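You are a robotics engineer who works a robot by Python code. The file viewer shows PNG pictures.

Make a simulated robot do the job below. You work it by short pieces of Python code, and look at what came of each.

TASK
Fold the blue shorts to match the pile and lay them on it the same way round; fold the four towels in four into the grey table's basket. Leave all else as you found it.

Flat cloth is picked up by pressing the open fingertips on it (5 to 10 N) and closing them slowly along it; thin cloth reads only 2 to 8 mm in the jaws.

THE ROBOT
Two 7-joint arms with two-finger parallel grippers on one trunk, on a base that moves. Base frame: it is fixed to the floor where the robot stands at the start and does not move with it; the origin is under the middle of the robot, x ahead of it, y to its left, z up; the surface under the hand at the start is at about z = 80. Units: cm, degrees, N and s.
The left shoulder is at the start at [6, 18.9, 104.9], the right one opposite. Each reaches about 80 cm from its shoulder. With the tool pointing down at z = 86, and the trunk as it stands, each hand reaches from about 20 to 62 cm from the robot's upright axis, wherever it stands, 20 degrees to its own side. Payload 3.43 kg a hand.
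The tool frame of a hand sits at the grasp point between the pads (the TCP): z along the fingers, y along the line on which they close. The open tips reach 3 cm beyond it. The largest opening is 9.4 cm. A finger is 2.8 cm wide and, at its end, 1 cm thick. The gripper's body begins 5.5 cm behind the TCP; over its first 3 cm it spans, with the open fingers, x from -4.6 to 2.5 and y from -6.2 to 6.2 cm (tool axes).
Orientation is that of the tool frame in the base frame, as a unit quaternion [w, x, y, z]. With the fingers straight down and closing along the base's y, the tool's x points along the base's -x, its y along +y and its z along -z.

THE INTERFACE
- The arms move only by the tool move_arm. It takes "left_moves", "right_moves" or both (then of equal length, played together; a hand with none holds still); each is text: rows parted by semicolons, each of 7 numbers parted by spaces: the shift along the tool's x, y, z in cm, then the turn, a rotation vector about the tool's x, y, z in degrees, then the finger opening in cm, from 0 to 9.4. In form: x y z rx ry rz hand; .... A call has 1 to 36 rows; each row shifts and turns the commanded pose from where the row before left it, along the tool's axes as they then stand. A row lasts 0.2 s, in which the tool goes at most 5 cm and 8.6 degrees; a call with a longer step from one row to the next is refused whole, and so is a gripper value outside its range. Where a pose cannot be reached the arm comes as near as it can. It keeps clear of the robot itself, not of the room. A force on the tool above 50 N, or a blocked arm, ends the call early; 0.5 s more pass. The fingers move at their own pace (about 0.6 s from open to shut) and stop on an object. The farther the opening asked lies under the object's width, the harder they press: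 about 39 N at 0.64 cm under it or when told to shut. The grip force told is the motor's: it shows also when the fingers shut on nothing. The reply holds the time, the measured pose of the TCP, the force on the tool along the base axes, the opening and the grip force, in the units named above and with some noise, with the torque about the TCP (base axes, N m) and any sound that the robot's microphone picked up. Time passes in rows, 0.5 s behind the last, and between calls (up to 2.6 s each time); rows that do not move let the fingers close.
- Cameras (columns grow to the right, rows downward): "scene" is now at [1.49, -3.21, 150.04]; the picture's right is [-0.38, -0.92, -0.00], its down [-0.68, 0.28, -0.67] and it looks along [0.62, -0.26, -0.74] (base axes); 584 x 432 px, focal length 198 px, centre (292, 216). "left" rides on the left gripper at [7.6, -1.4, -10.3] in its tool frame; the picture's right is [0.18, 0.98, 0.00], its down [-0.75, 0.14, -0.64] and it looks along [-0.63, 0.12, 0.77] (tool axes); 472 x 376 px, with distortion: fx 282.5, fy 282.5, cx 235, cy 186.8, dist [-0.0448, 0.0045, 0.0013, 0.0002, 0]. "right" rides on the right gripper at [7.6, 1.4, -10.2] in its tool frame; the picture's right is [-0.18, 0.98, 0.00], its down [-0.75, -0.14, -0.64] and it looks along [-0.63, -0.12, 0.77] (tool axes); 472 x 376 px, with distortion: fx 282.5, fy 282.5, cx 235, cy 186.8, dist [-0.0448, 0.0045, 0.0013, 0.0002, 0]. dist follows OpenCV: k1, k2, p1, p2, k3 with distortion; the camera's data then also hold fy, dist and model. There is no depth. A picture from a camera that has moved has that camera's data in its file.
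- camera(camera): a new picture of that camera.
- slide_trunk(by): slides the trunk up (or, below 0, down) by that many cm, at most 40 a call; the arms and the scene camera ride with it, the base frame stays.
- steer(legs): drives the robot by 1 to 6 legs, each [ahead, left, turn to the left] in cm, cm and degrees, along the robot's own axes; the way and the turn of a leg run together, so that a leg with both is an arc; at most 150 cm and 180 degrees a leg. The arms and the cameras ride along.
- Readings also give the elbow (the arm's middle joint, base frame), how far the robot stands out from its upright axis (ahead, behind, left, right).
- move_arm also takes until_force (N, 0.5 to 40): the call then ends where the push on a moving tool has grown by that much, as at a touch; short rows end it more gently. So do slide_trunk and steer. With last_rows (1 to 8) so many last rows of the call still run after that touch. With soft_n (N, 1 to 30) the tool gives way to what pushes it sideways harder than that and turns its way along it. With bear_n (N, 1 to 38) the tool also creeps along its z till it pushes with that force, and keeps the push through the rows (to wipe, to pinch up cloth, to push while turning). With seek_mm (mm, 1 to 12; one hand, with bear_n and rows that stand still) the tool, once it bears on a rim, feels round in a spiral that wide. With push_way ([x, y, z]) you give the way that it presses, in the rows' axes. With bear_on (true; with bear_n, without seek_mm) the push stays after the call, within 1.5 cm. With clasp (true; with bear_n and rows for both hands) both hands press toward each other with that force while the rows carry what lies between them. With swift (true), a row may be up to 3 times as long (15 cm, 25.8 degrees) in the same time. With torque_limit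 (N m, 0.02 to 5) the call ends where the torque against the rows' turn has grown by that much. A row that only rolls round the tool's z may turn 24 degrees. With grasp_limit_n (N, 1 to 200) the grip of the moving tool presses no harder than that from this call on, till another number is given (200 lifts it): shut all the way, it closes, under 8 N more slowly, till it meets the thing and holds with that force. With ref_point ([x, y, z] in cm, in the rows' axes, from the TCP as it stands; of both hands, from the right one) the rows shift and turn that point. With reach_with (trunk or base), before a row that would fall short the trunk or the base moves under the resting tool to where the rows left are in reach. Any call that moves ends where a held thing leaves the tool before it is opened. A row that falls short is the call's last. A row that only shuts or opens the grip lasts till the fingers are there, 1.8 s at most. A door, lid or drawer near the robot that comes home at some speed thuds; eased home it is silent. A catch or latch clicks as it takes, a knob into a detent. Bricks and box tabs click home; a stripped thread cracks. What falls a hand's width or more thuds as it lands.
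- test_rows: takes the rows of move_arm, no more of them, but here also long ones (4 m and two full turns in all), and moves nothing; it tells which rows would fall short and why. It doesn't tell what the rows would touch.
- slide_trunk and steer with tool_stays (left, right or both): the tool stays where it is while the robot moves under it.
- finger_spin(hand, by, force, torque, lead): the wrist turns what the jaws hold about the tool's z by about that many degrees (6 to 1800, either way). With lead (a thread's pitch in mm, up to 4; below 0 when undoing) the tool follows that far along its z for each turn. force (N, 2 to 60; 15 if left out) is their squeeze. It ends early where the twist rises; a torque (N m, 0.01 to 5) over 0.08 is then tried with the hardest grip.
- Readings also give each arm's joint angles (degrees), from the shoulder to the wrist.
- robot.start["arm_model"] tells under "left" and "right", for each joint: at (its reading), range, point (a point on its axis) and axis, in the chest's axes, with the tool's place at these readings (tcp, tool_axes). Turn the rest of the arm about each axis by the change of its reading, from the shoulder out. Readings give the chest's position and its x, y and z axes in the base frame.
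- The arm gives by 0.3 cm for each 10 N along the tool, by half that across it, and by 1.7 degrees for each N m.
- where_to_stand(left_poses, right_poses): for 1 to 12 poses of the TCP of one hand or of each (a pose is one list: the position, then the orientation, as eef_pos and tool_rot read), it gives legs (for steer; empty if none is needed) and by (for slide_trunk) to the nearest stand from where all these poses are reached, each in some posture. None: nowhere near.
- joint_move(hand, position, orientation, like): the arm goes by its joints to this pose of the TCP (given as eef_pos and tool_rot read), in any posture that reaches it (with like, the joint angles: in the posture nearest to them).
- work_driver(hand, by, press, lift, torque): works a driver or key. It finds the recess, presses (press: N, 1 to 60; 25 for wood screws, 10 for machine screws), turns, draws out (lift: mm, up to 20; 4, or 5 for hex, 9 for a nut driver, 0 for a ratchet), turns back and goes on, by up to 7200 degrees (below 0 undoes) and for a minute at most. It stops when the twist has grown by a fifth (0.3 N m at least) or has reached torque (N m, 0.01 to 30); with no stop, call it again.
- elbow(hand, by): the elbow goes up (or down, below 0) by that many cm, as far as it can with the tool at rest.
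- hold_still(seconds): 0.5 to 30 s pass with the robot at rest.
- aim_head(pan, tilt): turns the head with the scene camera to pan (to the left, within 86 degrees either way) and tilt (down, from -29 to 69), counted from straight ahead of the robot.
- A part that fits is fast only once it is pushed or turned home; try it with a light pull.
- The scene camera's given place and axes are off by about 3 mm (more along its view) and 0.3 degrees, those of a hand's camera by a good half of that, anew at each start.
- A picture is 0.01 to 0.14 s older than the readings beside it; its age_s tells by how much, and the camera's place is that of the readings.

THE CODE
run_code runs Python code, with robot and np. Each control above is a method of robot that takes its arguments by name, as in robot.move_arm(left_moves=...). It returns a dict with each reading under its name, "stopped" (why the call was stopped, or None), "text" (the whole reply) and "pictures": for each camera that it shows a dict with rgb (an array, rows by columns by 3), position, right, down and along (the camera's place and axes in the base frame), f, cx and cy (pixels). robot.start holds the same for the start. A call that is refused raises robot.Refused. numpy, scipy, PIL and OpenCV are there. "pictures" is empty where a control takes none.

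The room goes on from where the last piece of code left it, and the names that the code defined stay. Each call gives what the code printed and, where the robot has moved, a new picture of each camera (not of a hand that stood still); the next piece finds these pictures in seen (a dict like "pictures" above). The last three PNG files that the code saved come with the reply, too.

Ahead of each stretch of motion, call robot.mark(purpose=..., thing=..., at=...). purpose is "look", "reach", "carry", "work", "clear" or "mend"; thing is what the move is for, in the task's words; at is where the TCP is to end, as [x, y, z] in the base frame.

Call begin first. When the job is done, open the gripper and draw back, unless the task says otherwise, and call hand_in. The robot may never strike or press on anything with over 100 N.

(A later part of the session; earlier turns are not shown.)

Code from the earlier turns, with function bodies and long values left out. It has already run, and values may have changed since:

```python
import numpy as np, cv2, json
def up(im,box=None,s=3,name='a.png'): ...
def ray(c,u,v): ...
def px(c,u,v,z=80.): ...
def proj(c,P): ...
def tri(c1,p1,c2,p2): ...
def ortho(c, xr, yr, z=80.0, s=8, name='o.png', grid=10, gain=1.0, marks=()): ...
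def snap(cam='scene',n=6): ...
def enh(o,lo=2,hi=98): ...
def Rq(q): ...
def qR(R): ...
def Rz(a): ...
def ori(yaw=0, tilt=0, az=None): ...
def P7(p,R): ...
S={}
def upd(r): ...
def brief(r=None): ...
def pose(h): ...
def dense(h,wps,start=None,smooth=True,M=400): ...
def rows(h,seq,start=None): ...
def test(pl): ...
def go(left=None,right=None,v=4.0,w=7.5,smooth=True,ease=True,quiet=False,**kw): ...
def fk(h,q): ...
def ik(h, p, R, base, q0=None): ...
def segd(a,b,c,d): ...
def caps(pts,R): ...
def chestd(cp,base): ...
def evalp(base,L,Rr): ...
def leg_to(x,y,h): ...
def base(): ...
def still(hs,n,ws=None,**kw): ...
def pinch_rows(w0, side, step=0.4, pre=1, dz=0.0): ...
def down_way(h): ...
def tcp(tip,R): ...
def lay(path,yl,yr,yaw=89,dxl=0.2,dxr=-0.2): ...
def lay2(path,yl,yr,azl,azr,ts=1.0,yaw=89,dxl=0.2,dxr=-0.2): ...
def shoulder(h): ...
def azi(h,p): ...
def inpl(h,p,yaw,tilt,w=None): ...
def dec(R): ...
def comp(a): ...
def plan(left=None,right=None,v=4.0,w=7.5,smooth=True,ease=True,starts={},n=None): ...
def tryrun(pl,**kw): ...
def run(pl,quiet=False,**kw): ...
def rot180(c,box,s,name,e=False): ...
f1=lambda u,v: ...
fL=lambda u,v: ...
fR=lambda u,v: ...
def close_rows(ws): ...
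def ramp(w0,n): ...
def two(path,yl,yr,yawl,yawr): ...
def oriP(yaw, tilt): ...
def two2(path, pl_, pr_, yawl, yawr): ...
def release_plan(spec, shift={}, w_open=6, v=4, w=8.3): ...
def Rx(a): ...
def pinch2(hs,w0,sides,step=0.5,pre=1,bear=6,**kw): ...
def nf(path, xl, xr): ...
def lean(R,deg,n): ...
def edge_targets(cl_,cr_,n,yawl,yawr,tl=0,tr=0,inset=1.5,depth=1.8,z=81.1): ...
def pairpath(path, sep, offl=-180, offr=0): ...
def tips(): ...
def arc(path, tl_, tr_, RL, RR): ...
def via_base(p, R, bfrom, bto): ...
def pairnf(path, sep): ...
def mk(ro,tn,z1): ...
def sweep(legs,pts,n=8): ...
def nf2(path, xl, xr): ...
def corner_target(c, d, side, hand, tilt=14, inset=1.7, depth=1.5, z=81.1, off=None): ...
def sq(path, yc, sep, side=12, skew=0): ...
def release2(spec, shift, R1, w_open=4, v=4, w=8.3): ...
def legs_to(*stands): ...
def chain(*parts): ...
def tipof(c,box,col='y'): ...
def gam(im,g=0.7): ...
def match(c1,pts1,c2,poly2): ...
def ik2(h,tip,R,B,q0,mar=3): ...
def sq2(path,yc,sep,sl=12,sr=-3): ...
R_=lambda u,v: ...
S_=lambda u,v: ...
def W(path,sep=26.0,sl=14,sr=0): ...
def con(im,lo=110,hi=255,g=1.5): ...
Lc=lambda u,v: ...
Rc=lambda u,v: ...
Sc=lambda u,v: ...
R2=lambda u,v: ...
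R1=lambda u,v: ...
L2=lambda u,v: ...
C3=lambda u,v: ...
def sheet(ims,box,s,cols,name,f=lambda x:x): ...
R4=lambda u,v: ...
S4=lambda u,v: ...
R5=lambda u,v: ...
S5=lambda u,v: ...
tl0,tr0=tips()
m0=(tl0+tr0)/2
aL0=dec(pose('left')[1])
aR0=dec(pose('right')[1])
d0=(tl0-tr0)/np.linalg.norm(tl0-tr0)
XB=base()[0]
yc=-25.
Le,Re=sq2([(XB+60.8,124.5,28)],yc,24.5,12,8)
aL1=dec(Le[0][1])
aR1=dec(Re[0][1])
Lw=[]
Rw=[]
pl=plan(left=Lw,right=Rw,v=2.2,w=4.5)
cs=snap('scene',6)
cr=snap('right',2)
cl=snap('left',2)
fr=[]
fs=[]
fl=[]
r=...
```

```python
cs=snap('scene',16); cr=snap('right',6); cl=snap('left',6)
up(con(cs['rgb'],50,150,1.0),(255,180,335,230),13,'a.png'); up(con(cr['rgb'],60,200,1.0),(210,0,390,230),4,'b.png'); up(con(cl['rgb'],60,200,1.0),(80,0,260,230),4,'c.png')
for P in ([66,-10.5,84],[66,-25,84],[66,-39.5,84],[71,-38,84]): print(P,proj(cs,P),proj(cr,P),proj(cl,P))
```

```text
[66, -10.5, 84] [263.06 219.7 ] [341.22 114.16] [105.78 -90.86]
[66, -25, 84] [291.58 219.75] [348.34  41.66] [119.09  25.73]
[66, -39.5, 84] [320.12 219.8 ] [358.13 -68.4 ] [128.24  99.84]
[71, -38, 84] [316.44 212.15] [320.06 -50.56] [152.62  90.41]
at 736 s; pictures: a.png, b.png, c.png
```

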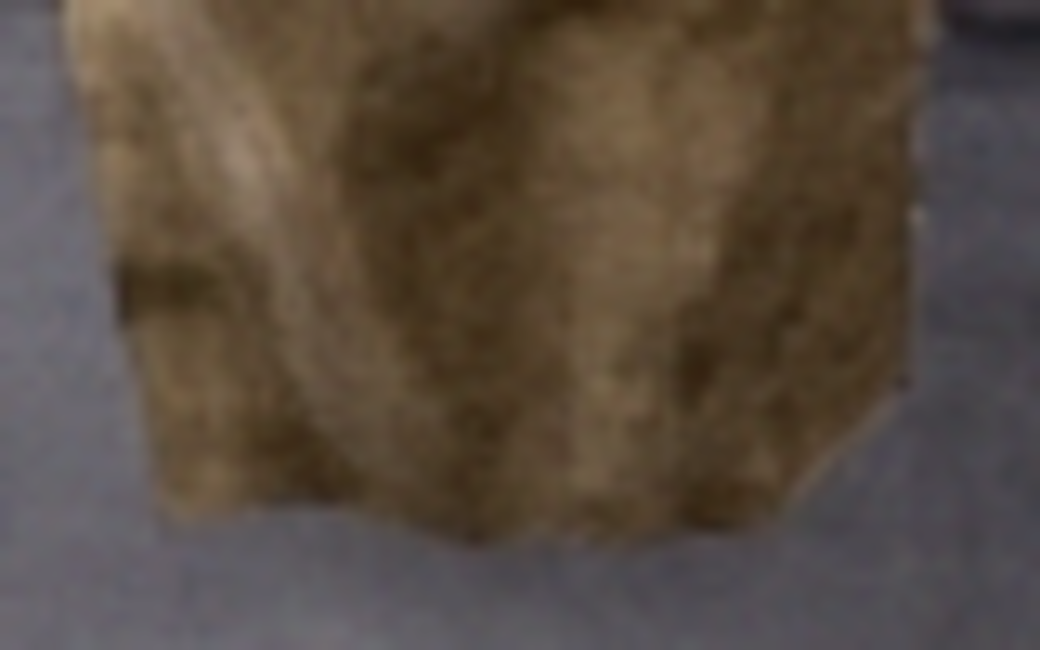

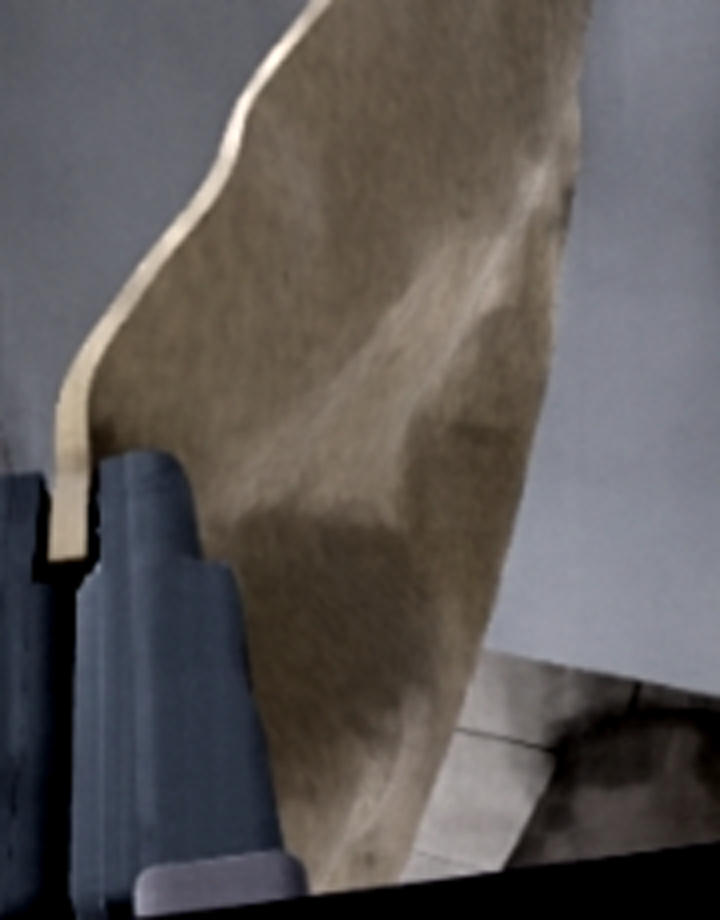

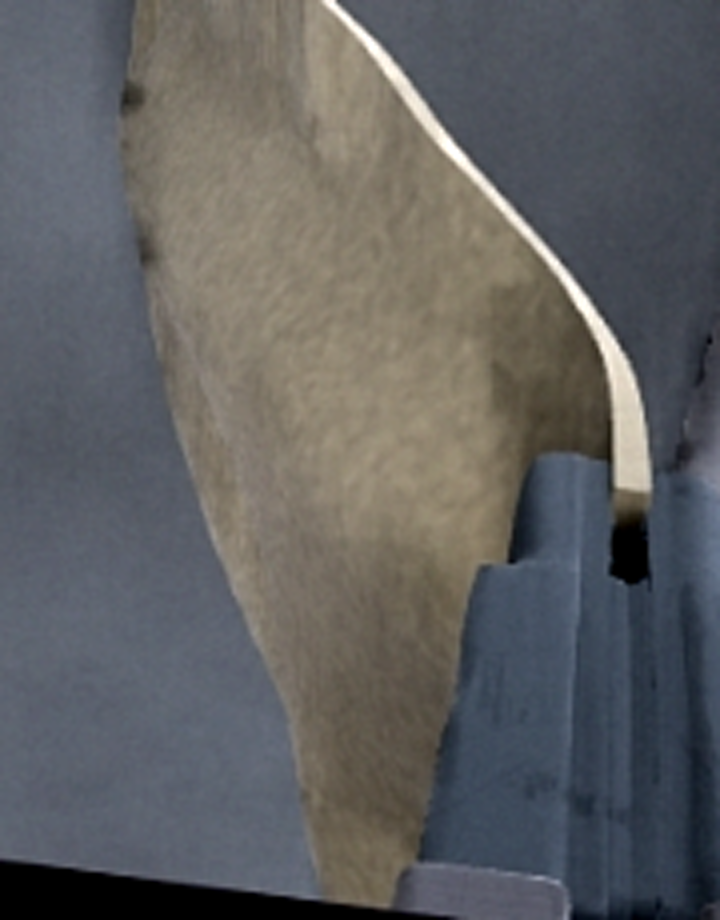

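```python
S6=lambda u,v:(255+u/13-0.46,180+v/13-0.46)
poly=[S6(*p) for p in[(165,522),(250,508),(330,505),(400,525),(470,546),(540,538),(620,545),(700,535),(780,525),(905,385),(915,200),(935,20)]]
print('left cam'); match(cl,[(80+u/4-.375,v/4-.375) for u,v in[(134,5),(124,80),(121,140),(135,230),(150,310),(180,440),(230,580)]],cs,poly)
print('right cam'); match(cr,[(210+u/4-.375,v/4-.375) for u,v in[(590,10),(579,90),(580,160),(565,250),(552,360)]],cs,poly[:9]); None
```

```text
left cam
[113.1   0.9] [ 65.38 -20.81  85.18] 0.01 2.61
[110.6  19.6] [ 64.76 -23.78  84.54] 0.02 3.72
[109.9  34.6] [ 64.26 -25.86  85.08] 0.03 4.49
[113.4  57.1] [ 64.28 -29.75  84.97] 0.0 5.81
[117.1  77.1] [ 64.36 -33.33  85.41] 0.02 6.99
[124.6 109.6] [ 64.35 -37.72  89.14] 0.01 8.35
[137.1 144.6] [ 64.63 -39.9   96.42] 0.03 9.23
right cam
[357.1   2.1] [ 65.33 -30.82  83.54] 0.02 6.13
[354.4  22.1] [ 65.41 -27.97  83.69] 0.02 5.22
[354.6  39.6] [ 65.05 -25.32  83.91] 0.0 4.28
[350.9  62.1] [ 65.1  -21.99  84.99] 0.01 3.05
[347.6  89.6] [ 64.93 -17.62  86.45] 0.02 1.47
at 736 s; pictures: none, as the robot has not moved
```

```python
def WB(path,sep,sl=13,sr=9,yc=-25.):
    L,Rr=sq2(path,yc,sep,sl,sr); return dict(left=[(p,R,0) for p,R in L],right=[(p,R,0) for p,R in Rr])
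pl=plan(**WB([(64.9,122,28)],25.6,12,8),v=0.8)
robot.mark(purpose='work',thing='beige towel (first fold: lay lower half)',at=[float(x) for x in pl['right'][-1][0]])
tryrun(pl); upd(robot.hold_still(seconds=2)); print(tips(),S['left_force'],S['right_force'])
cs=snap('scene',12); cr=snap('right',3); cl=snap('left',3)
up(con(cs['rgb'],40,170,1.0),(250,145,340,235),11,'a.png'); up(con(cr['rgb'],60,200,1.0),(210,0,390,230),4,'b.png'); up(con(cl['rgb'],60,200,1.0),(80,0,260,230),4,'c.png')
```

```text
t 737.8 stopped: None base [3.75, -25.09, -0.0] chest z 119.98
  left [ 63.53 -11.6  124.62] z-axis [ 0.46 -0.21 -0.86] y-axis [0.88 0.   0.47] F [1.3, -1.0, 0.0] w 0.25 gf 39.2 q [-1.1, 17.1, 19.2, 68.4, 15.8, 47.8, -99.7]
  right [ 63.52 -38.19 124.62] z-axis [ 0.46  0.14 -0.88] y-axis [-0.89 -0.   -0.47] F [0.7, 1.3, 0.1] w 0.59 gf 38.8 q [-4.2, 19.2, 14.7, 70.8, 8.0, 47.2, -91.8]
  >> left joints allow a turn about the tool's z of: [70.0, -270.0]
  >> right joints allow a turn about the tool's z of: [260.0, -80.0]
  >> stops so far: 1
[array([ 64.95, -12.22, 122.03]), array([ 64.9 , -37.78, 122.  ])] [1.4, -0.9, 0.0] [0.6, 1.4, 0.0]
at 740 s; pictures: scene, right, left, a.png, b.png, c.png
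```

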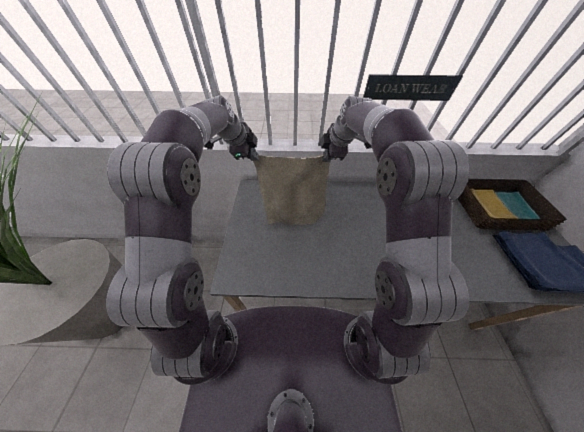

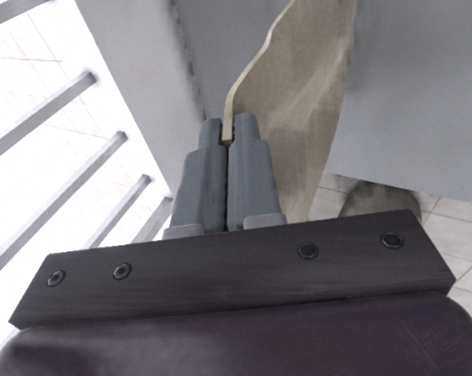

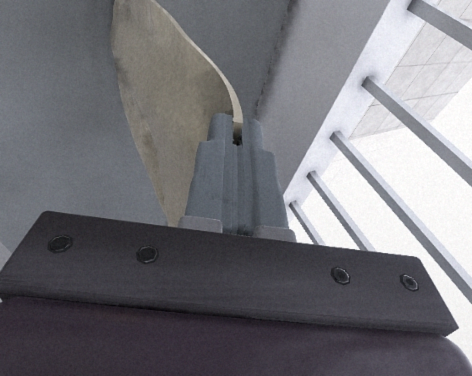

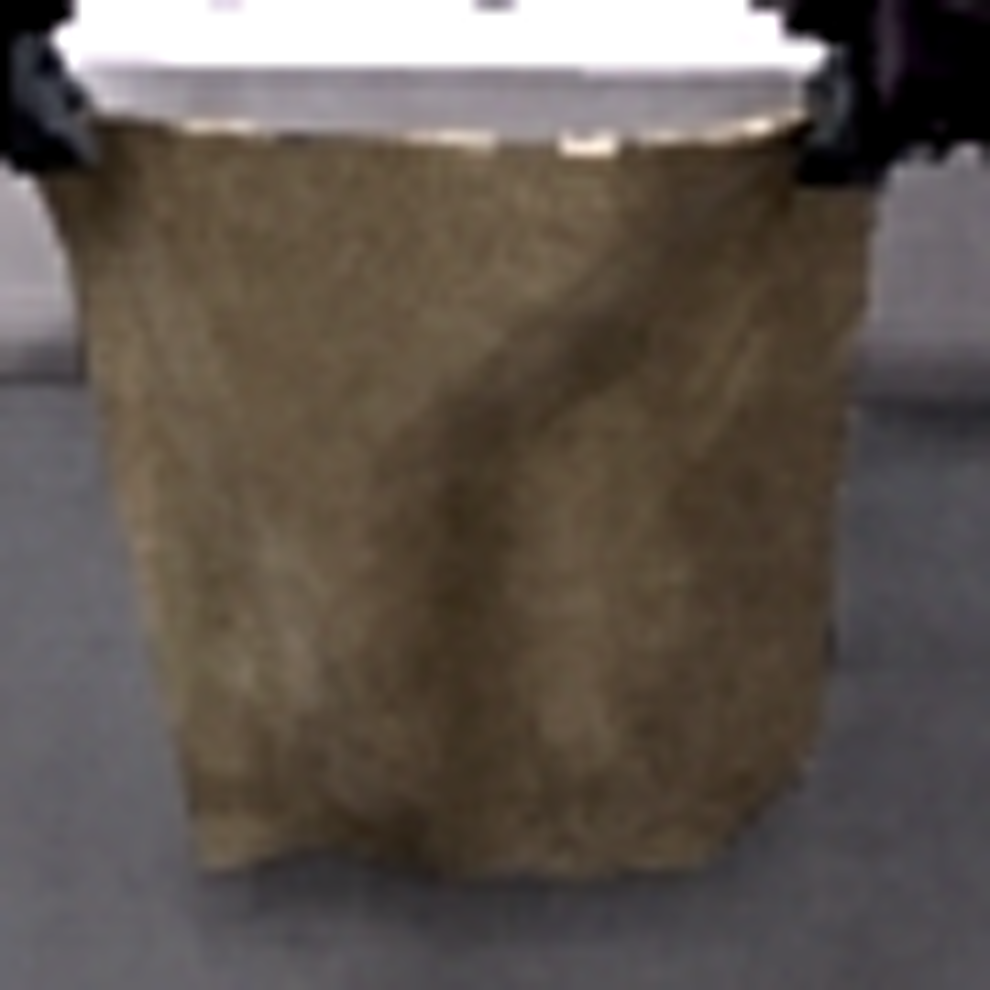

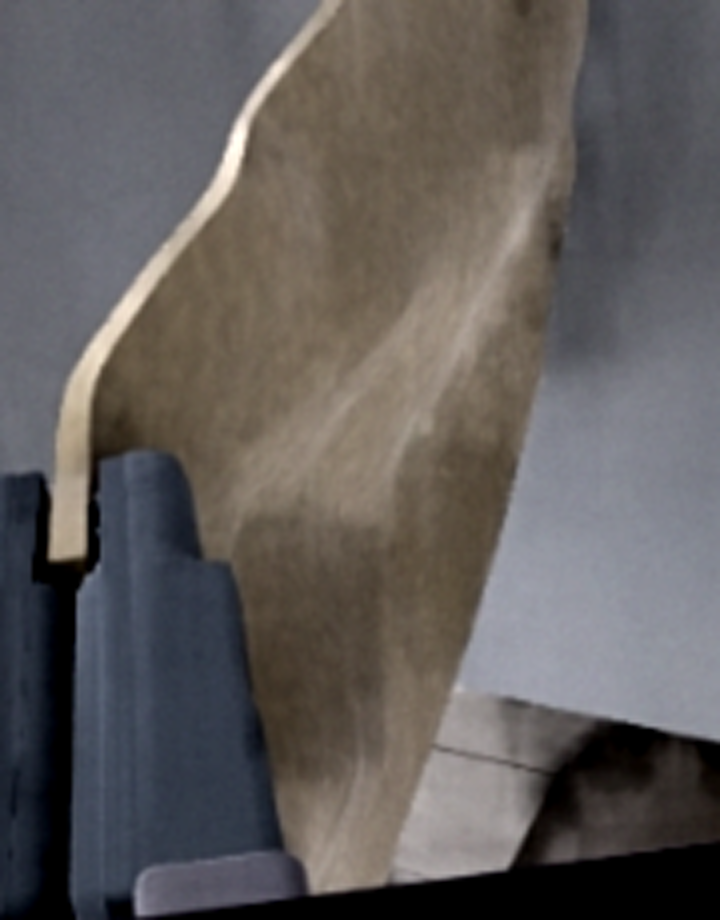

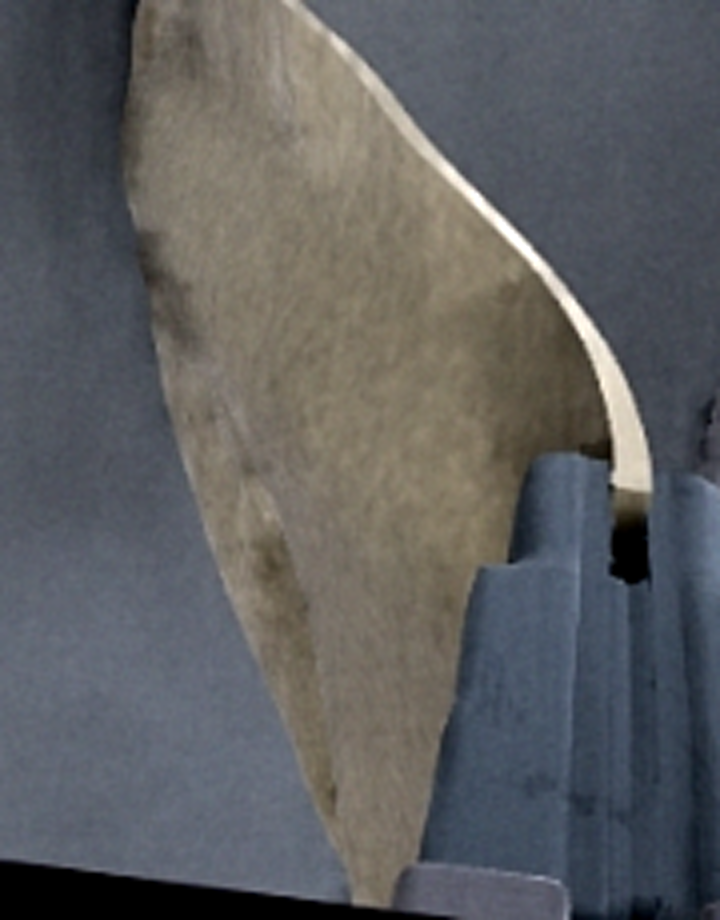

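```python
o=-19.6
path=[(82.5+o,119.9,27),(77+o,117.5,25),(72+o,114.7,21),(64+o,107.5,11),(56.8+o,100,2),(55.3+o,97.3,0)]
pl=plan(**WB(path,26.0,14,10),v=3.6)
robot.mark(purpose='work',thing='beige towel (first fold: lay lower half)',at=[float(x) for x in pl['right'][-1][0]])
tryrun(pl)
cs=snap('scene',8); cr=snap('right',2); cl=snap('left',2)
ortho(cs,(25,78),(-53,2),80.5,14,'a.png',5,1.4); up(gam(cr['rgb'],1.1),None,2,'b.png'); up(gam(cl['rgb'],1.0),None,2,'c.png'); print(tips())
```

```text
t 743.0 stopped: None base [3.75, -25.09, -0.0] chest z 120.07
  left [ 35.62 -11.23 100.32] z-axis [-0.   -0.24 -0.97] y-axis [ 1.    0.   -0.01] F [1.5, -0.9, -0.2] w 0.25 gf 38.0 q [0.2, -3.4, 49.8, 113.0, 34.7, 24.8, -122.2]
  right [ 35.83 -38.59 100.13] z-axis [ 0.    0.17 -0.98] y-axis [-1. -0. -0.] F [-0.1, 1.7, 0.2] w 0.53 gf 39.3 q [-4.5, -1.7, 47.3, 114.3, 28.5, 21.5, -112.5]
  >> left joints allow a turn about the tool's z of: [60.0, -320.0]
  >> right joints allow a turn about the tool's z of: [300.0, -70.0]
  >> stops so far: 1
[array([ 35.61, -11.95,  97.41]), array([ 35.84, -38.07,  97.18])]
at 743 s; pictures: scene, right, left, a.png, b.png, c.png
```

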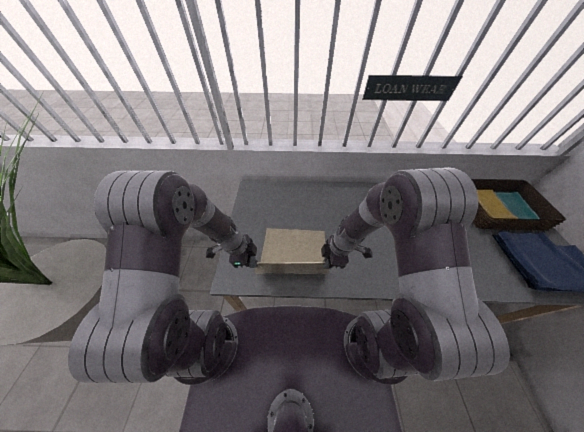

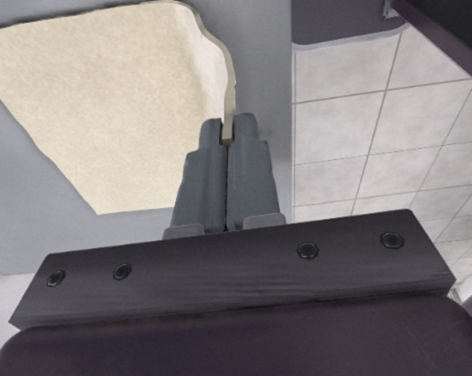

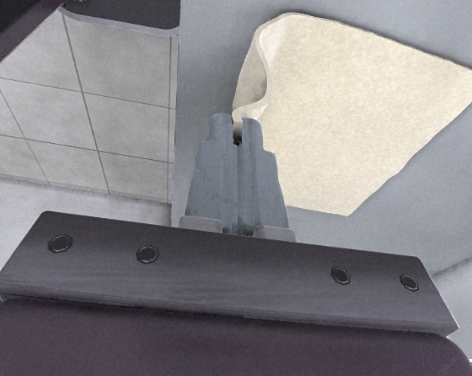

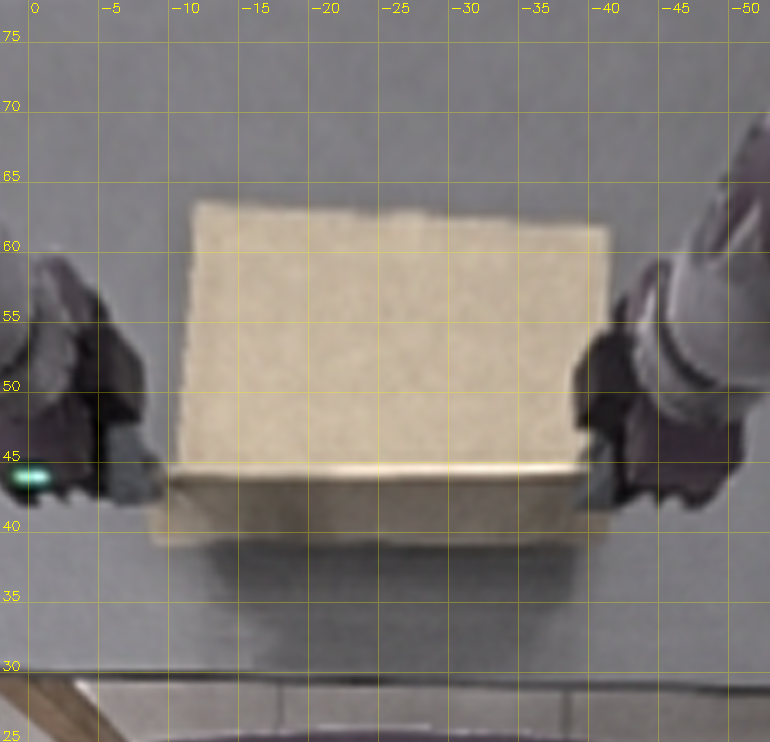

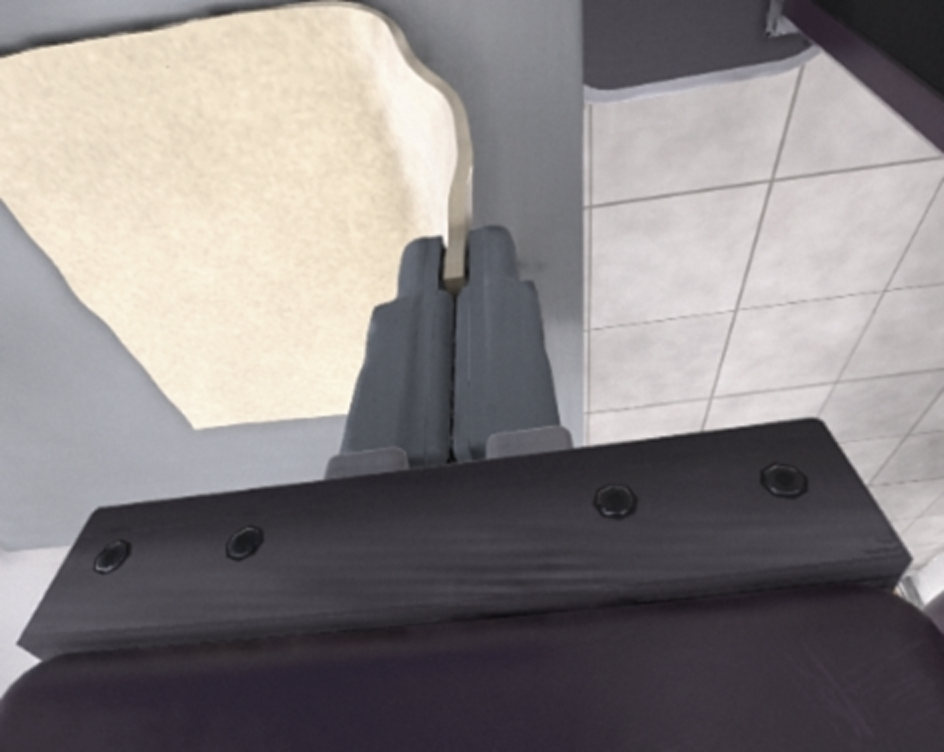

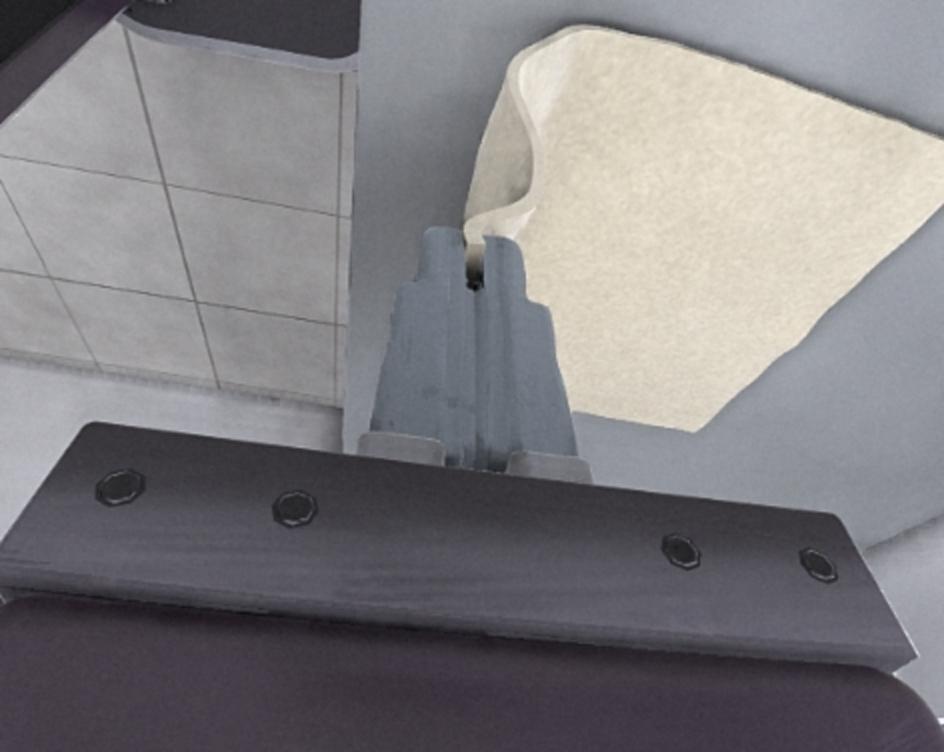

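```python
print('left cam: far right corner',px(cl,347.5,216,80.7),'left edge',px(cl,471,70,80.7),px(cl,320,17,80.7),'hem',px(cl,471,101,80.7),'right edge',px(cl,288,205,80.7))
print('right cam: far left corner',px(cr,97.5,214.5,80.7),'right edge',px(cr,0,28,80.7),px(cr,120,6,80.7),'hem',px(cr,0,99,80.7),'left edge',px(cr,172,207,80.7))
ortho(cl,(35,70),(-46,-6),80.7,20,'b.png',5,1.0); ortho(cr,(35,70),(-46,-6),80.7,20,'c.png',5,1.0)
```

```text
left cam: far right corner [ 61.89 -42.3   80.7 ] left edge [ 59.98 -12.31  80.7 ] [ 42.6  -11.01  80.7 ] hem [ 63.08 -15.55  80.7 ] right edge [ 49.99 -41.51  80.7 ]
right cam: far left corner [ 64.1  -12.34  80.7 ] right edge [ 56.83 -42.03  80.7 ] [ 44.99 -41.31  80.7 ] hem [ 62.71 -35.5   80.7 ] left edge [ 50.74 -11.68  80.7 ]
at 743 s; pictures: b.png, c.png
```

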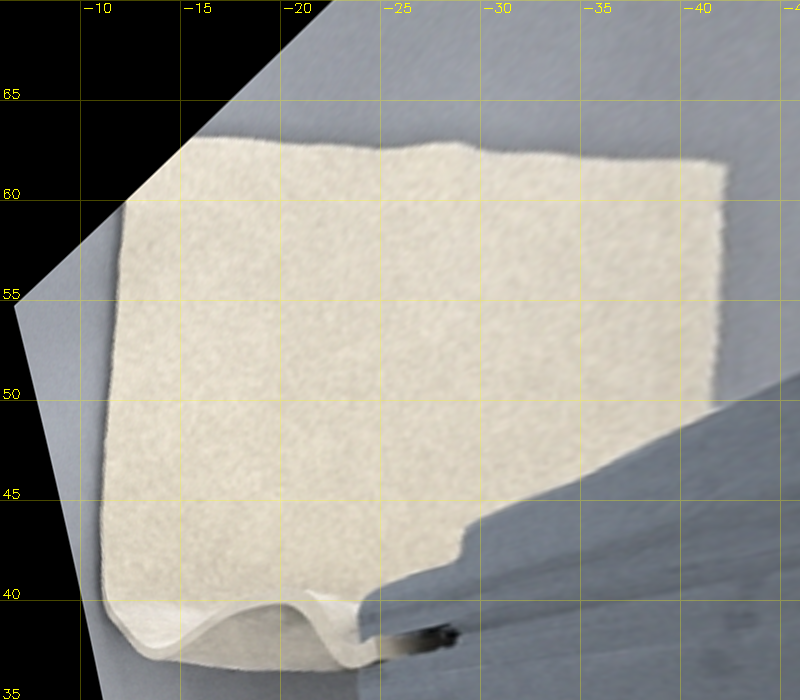

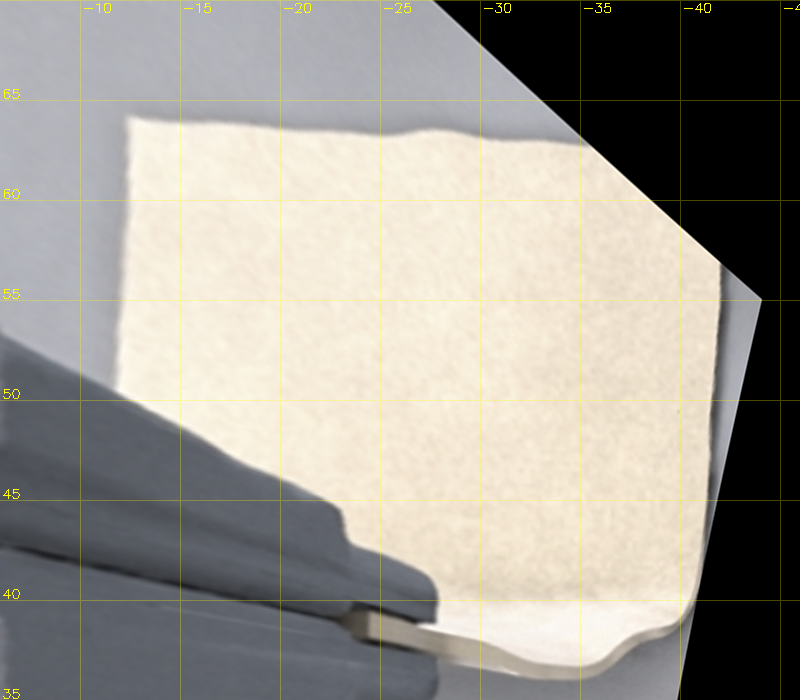

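```python
path=[(43,97.0,2,0.7,-26.0),(47.8,95.1,4,1.1,-26.5),(52.8,90.7,7,1.3,-26.8),(57.1,86.2,7,1.3,-27.05),(59.1,83.2,3,1.3,-27.2)]
pl=plan(**WB(path,26.2,14,10),v=2.8)
robot.mark(purpose='work',thing='beige towel (first fold)',at=[float(x) for x in pl['right'][-1][0]])
tryrun(pl)
cs=snap('scene',8); cr=snap('right',2); cl=snap('left',2)
ortho(cs,(32,74),(-54,1),81,16,'a.png',5,1.4); up(gam(cr['rgb'],1.3),None,2,'b.png'); up(gam(cl['rgb'],1.3),None,2,'c.png'); print(tips())
```

```text
t 747.1 stopped: None base [3.75, -25.09, -0.0] chest z 120.06
  left [ 59.75 -13.51  86.15] z-axis [ 0.06 -0.24 -0.97] y-axis [ 1.   -0.    0.06] F [0.9, -0.7, 0.4] w 0.25 gf 39.2 q [-2.5, 57.9, 29.9, 55.2, 24.4, 35.5, -108.0]
  right [ 58.4  -40.95  86.15] z-axis [ 0.06  0.17 -0.98] y-axis [-1.    0.01 -0.05] F [0.1, 1.2, 0.5] w 0.53 gf 39.2 q [0.3, 54.7, 31.3, 59.7, 18.8, 32.3, -106.1]
  >> left joints allow a turn about the tool's z of: [60.0, -280.0]
  >> right joints allow a turn about the tool's z of: [280.0, -70.0]
  >> stops so far: 1
[array([ 59.92, -14.24,  83.24]), array([ 58.57, -40.43,  83.2 ])]
at 747 s; pictures: scene, right, left, a.png, b.png, c.png
```

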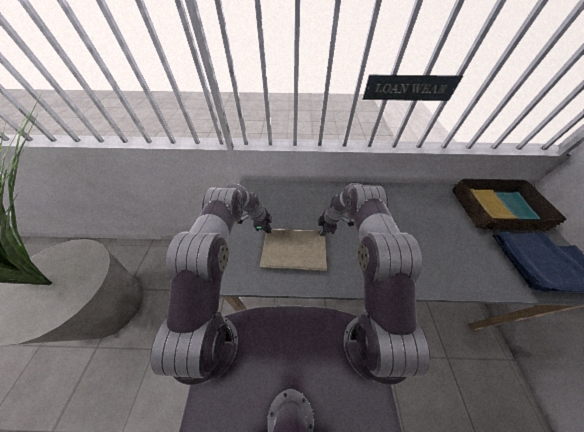

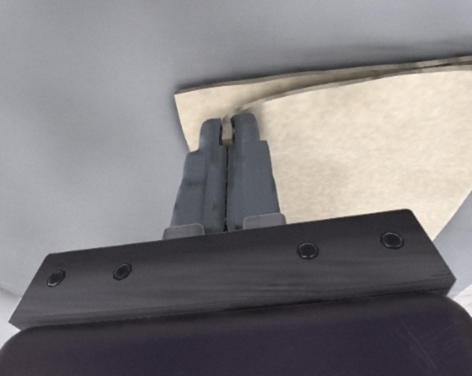

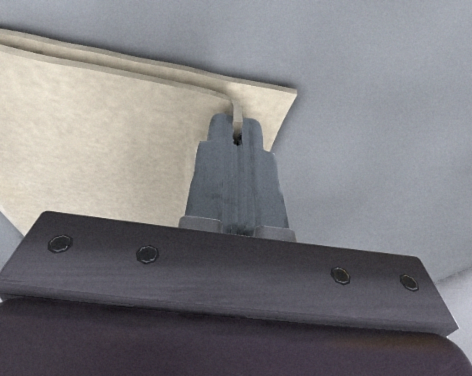

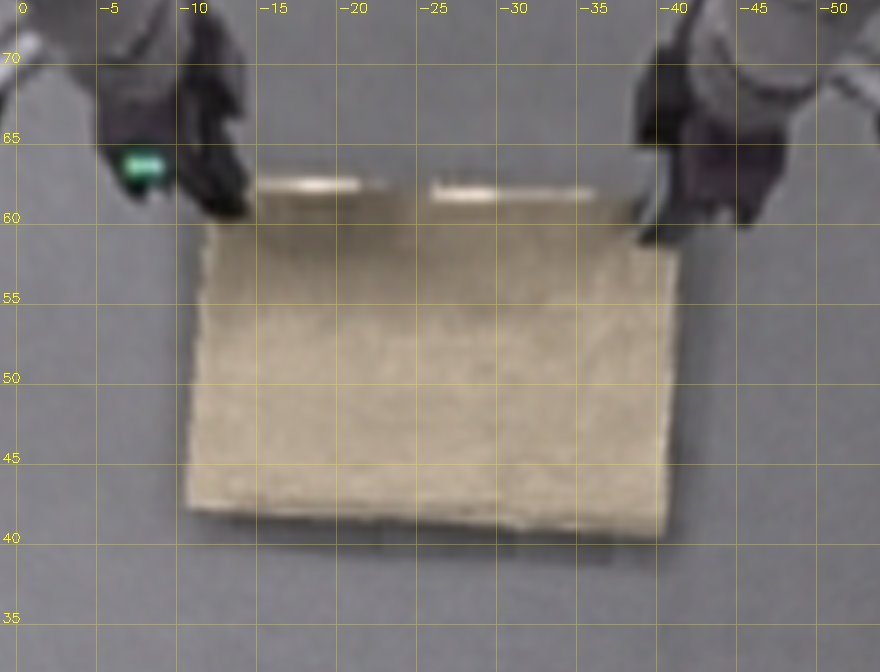

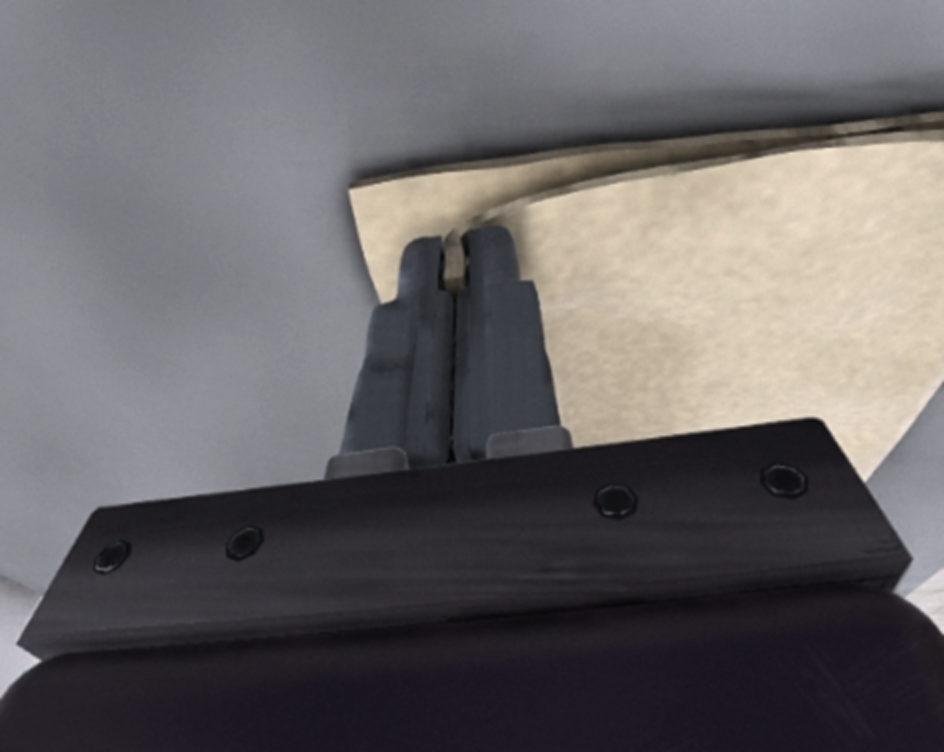

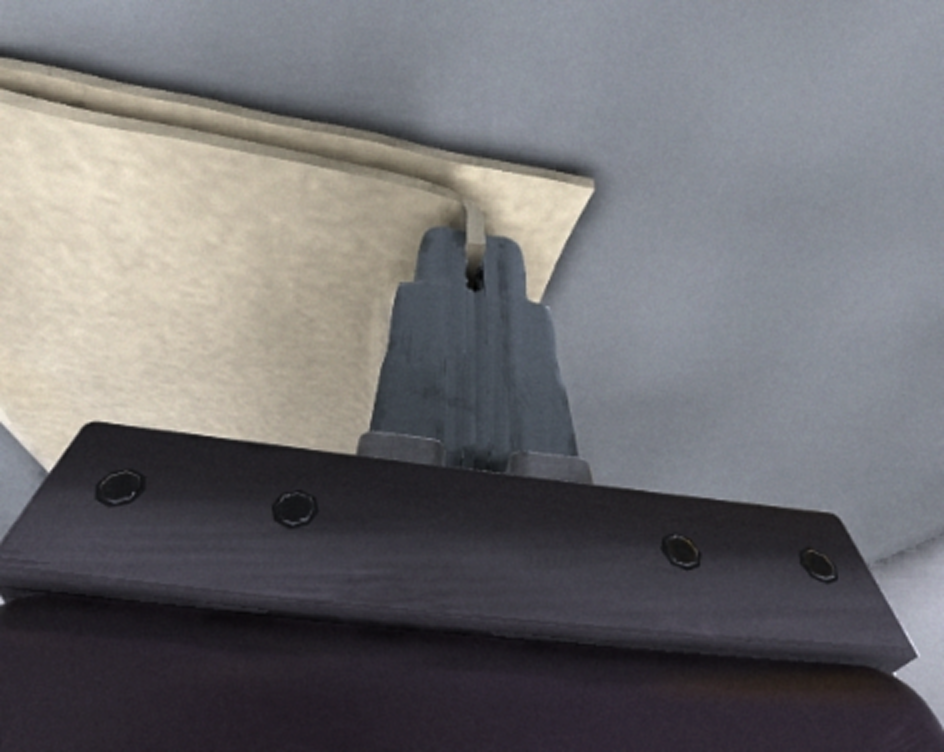

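```python
print('L corner',px(cl,296.5,92,80.7),'R corner',px(cr,174.3,94,80.7))
def edge_len(c,pts,y0,sl):
    P=[]
    for u,v in pts:
        d=ray(c,u/2-.25,v/2-.25); o_=c['position']
        # plane y = y0 + sl*(x-62)
        t=(y0+sl*(o_[0]-62)-o_[1])/(d[1]-sl*d[0]); P.append(o_+t*d)
    P=np.array(P); print(P); return P
P=edge_len(cl,[(477,250),(476,215),(465,197),(430,185),(330,163),(200,137),(80,115),(0,97)],-12.45,-0.065)
P=edge_len(cr,[(454,283),(454,245),(475,222),(530,201),(620,180),(750,158),(850,140),(940,133)],-42.3,-0.06)
up(con(cl['rgb'],60,255,1.3),(190,70,320,170),8,'c.png'); up(con(cr['rgb'],60,255,1.3),(160,70,290,170),8,'b.png')
```

```text
L corner [ 63.27 -12.48  80.7 ] R corner [ 61.72 -42.1   80.7 ]
[[ 59.83 -12.31  84.24]
 [ 59.84 -12.31  82.98]
 [ 59.56 -12.29  82.36]
 [ 58.67 -12.23  82.15]
 [ 56.2  -12.07  82.04]
 [ 53.18 -11.88  81.97]
 [ 50.55 -11.71  81.96]
 [ 48.79 -11.59  81.81]]
[[ 58.47 -42.09  85.37]
 [ 58.53 -42.09  84.  ]
 [ 58.04 -42.06  83.16]
 [ 56.67 -41.98  82.49]
 [ 54.37 -41.84  81.93]
 [ 51.03 -41.64  81.45]
 [ 48.38 -41.48  80.99]
 [ 46.14 -41.35  81.  ]]
at 747 s; pictures: c.png, b.png
```

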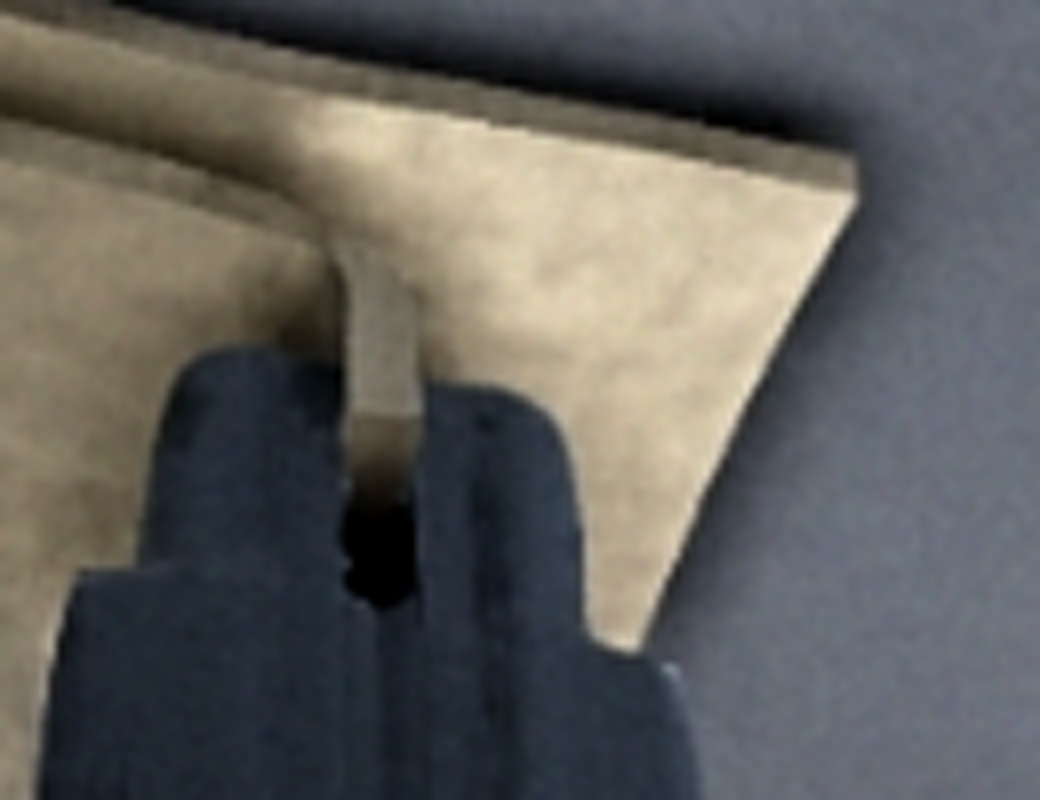

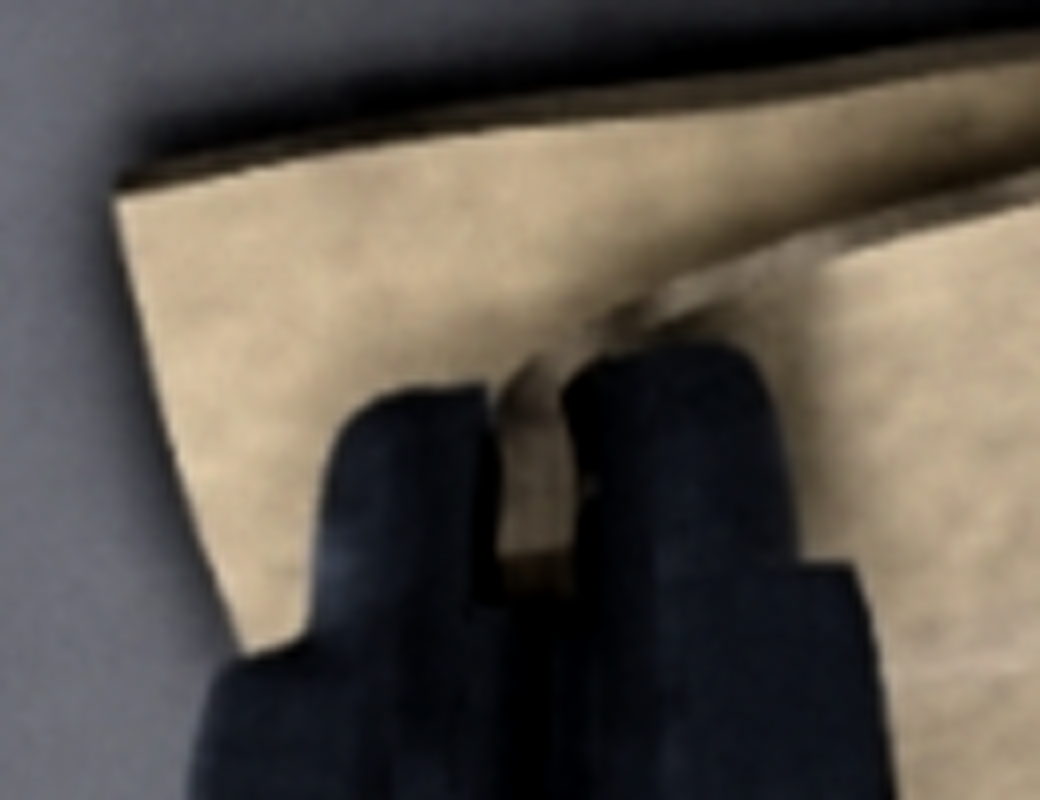

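```python
d1=WB([(60.7,82.3,-3,1.85,-27.35)],26.3,14,10)
pl=plan(**d1,v=1.0,w=4)
tryrun(pl)
cs=snap('scene',8); cr=snap('right',2); cl=snap('left',2)
ortho(cs,(32,74),(-54,1),81,16,'a.png',5,1.4); up(con(cl['rgb'],60,255,1.3),(100,50,320,170),4,'c.png'); up(con(cr['rgb'],60,255,1.3),(160,50,380,170),4,'b.png'); print(tips())
```

```text
t 748.9 stopped: None base [3.75, -25.09, -0.0] chest z 120.06
  left [ 61.74 -13.47  85.21] z-axis [-0.05 -0.24 -0.97] y-axis [ 1.   -0.01 -0.05] F [0.8, -0.8, 0.3] w 0.25 gf 38.7 q [-2.2, 71.3, 19.2, 43.6, 18.6, 49.9, -100.2]
  right [ 59.94 -41.02  85.21] z-axis [-0.05  0.17 -0.98] y-axis [-1.   -0.    0.05] F [-0.3, 1.5, 0.3] w 0.53 gf 38.8 q [0.4, 65.5, 23.0, 50.1, 14.0, 45.2, -100.3]
  >> left joints allow a turn about the tool's z of: [70.0, -270.0]
  >> right joints allow a turn about the tool's z of: [270.0, -70.0]
  >> stops so far: 1
[array([ 61.58, -14.19,  82.3 ]), array([ 59.78, -40.5 ,  82.26])]
at 749 s; pictures: scene, right, left, a.png, c.png, b.png
```

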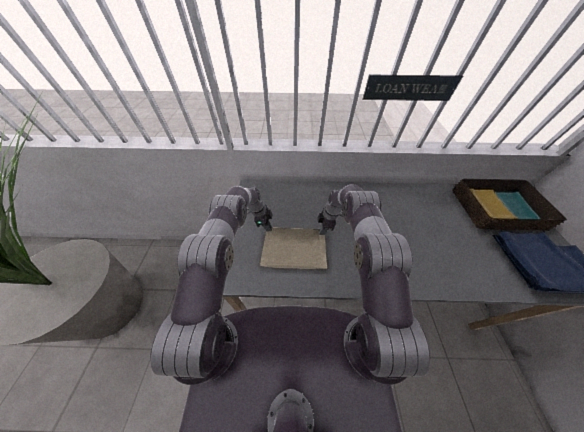

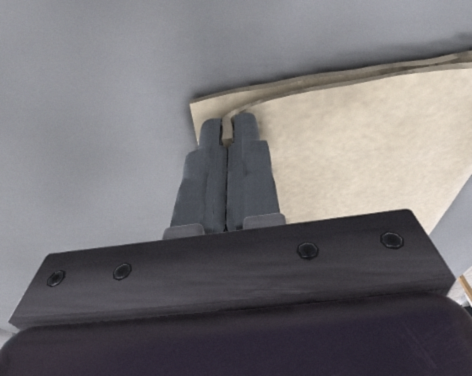

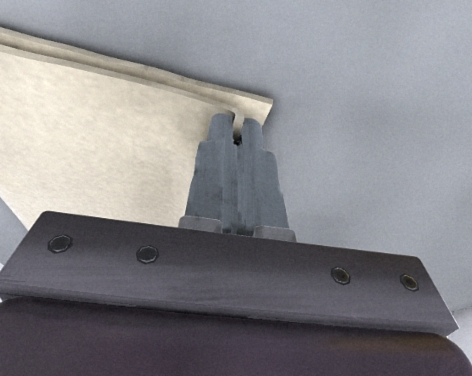

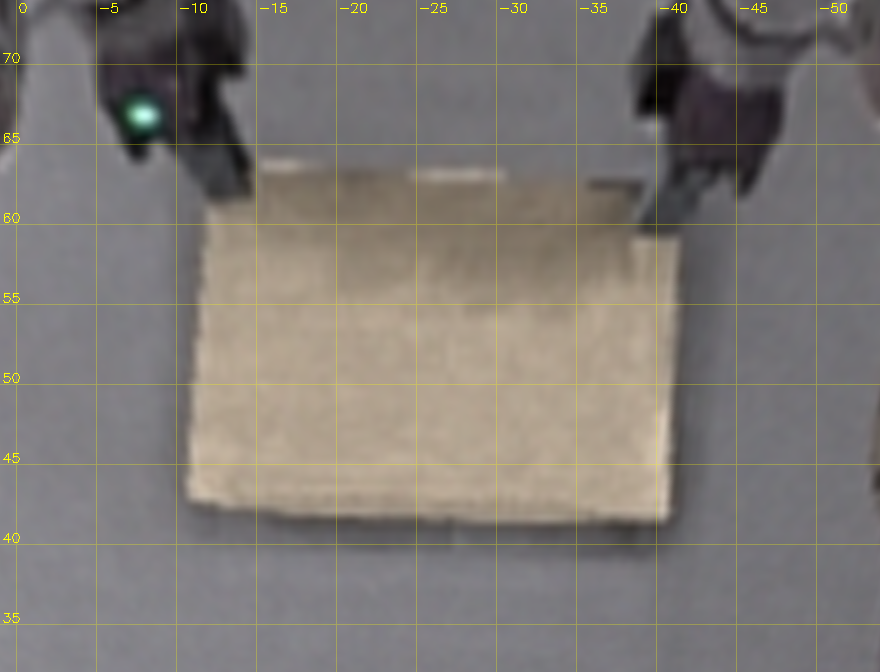

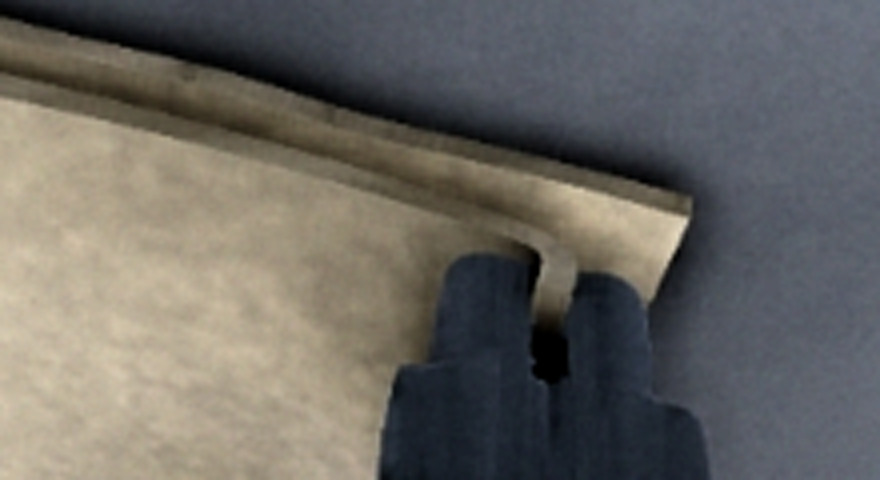

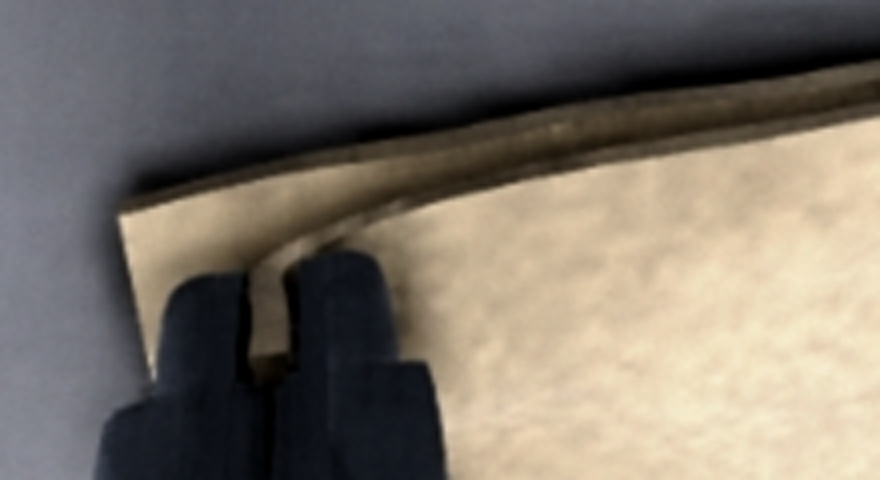

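```python
L,Rr=sq2([(61.5,82.6,1)],-27.35,26.3,14,10)
A1=ori(-100,13,-70); A2=ori(-137,8,-40); B1=ori(82,9,60); B2=ori(46,4,20)
spec={'left':[(tcp([62.3,-14.4,86.5],A1),A1,4.5),(tcp([60.5,-18,91],A2),A2,7)],'right':[(tcp([60.4,-40.6,86.5],B1),B1,4.5),(tcp([53.5,-37.5,91],B2),B2,7)]}
pl=release2(spec,{'left':[0.9,0,0.4],'right':[1.0,0,0.4]},{'left':L[0][1],'right':Rr[0][1]},w_open=3.6,v=3.5)
robot.mark(purpose='clear',thing='beige towel (let go of first fold)',at=[float(x) for x in pl['right'][-1][0]])
tryrun(pl)
cs=snap('scene',8); cr=snap('right',2); cl=snap('left',2)
ortho(cs,(32,74),(-54,1),81,16,'a.png',5,1.4); ortho(cr,(35,70),(-50,-5),81.1,20,'b.png',5,0.9); ortho(cl,(35,70),(-50,-5),81.1,20,'c.png',5,0.9); print(tips())
```

```text
t 751.5 stopped: None base [3.75, -25.09, -0.0] chest z 120.06
  left [ 60.22 -17.73  93.97] z-axis [ 0.1  -0.09 -0.99] y-axis [ 0.68 -0.72  0.13] F [0.6, -0.6, 0.3] w 7.07 gf 0.1 q [-11.2, 46.0, 30.1, 60.1, 6.0, 36.9, -130.1]
  right [ 53.28 -37.59  94.01] z-axis [ 0.07  0.02 -1.  ] y-axis [-0.72  0.69 -0.04] F [-0.1, 0.4, 0.3] w 7.04 gf 0.1 q [-8.4, 34.5, 34.0, 79.8, 1.2, 27.6, -38.8]
  >> left joints allow a turn about the tool's z of: [40.0, -300.0]
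  >> right joints allow a turn about the tool's z of: [210.0, -130.0]
  >> stops so far: 1
[array([ 60.53, -17.99,  91.  ]), array([ 53.49, -37.53,  91.02])]
at 752 s; pictures: scene, right, left, a.png, b.png, c.png
```

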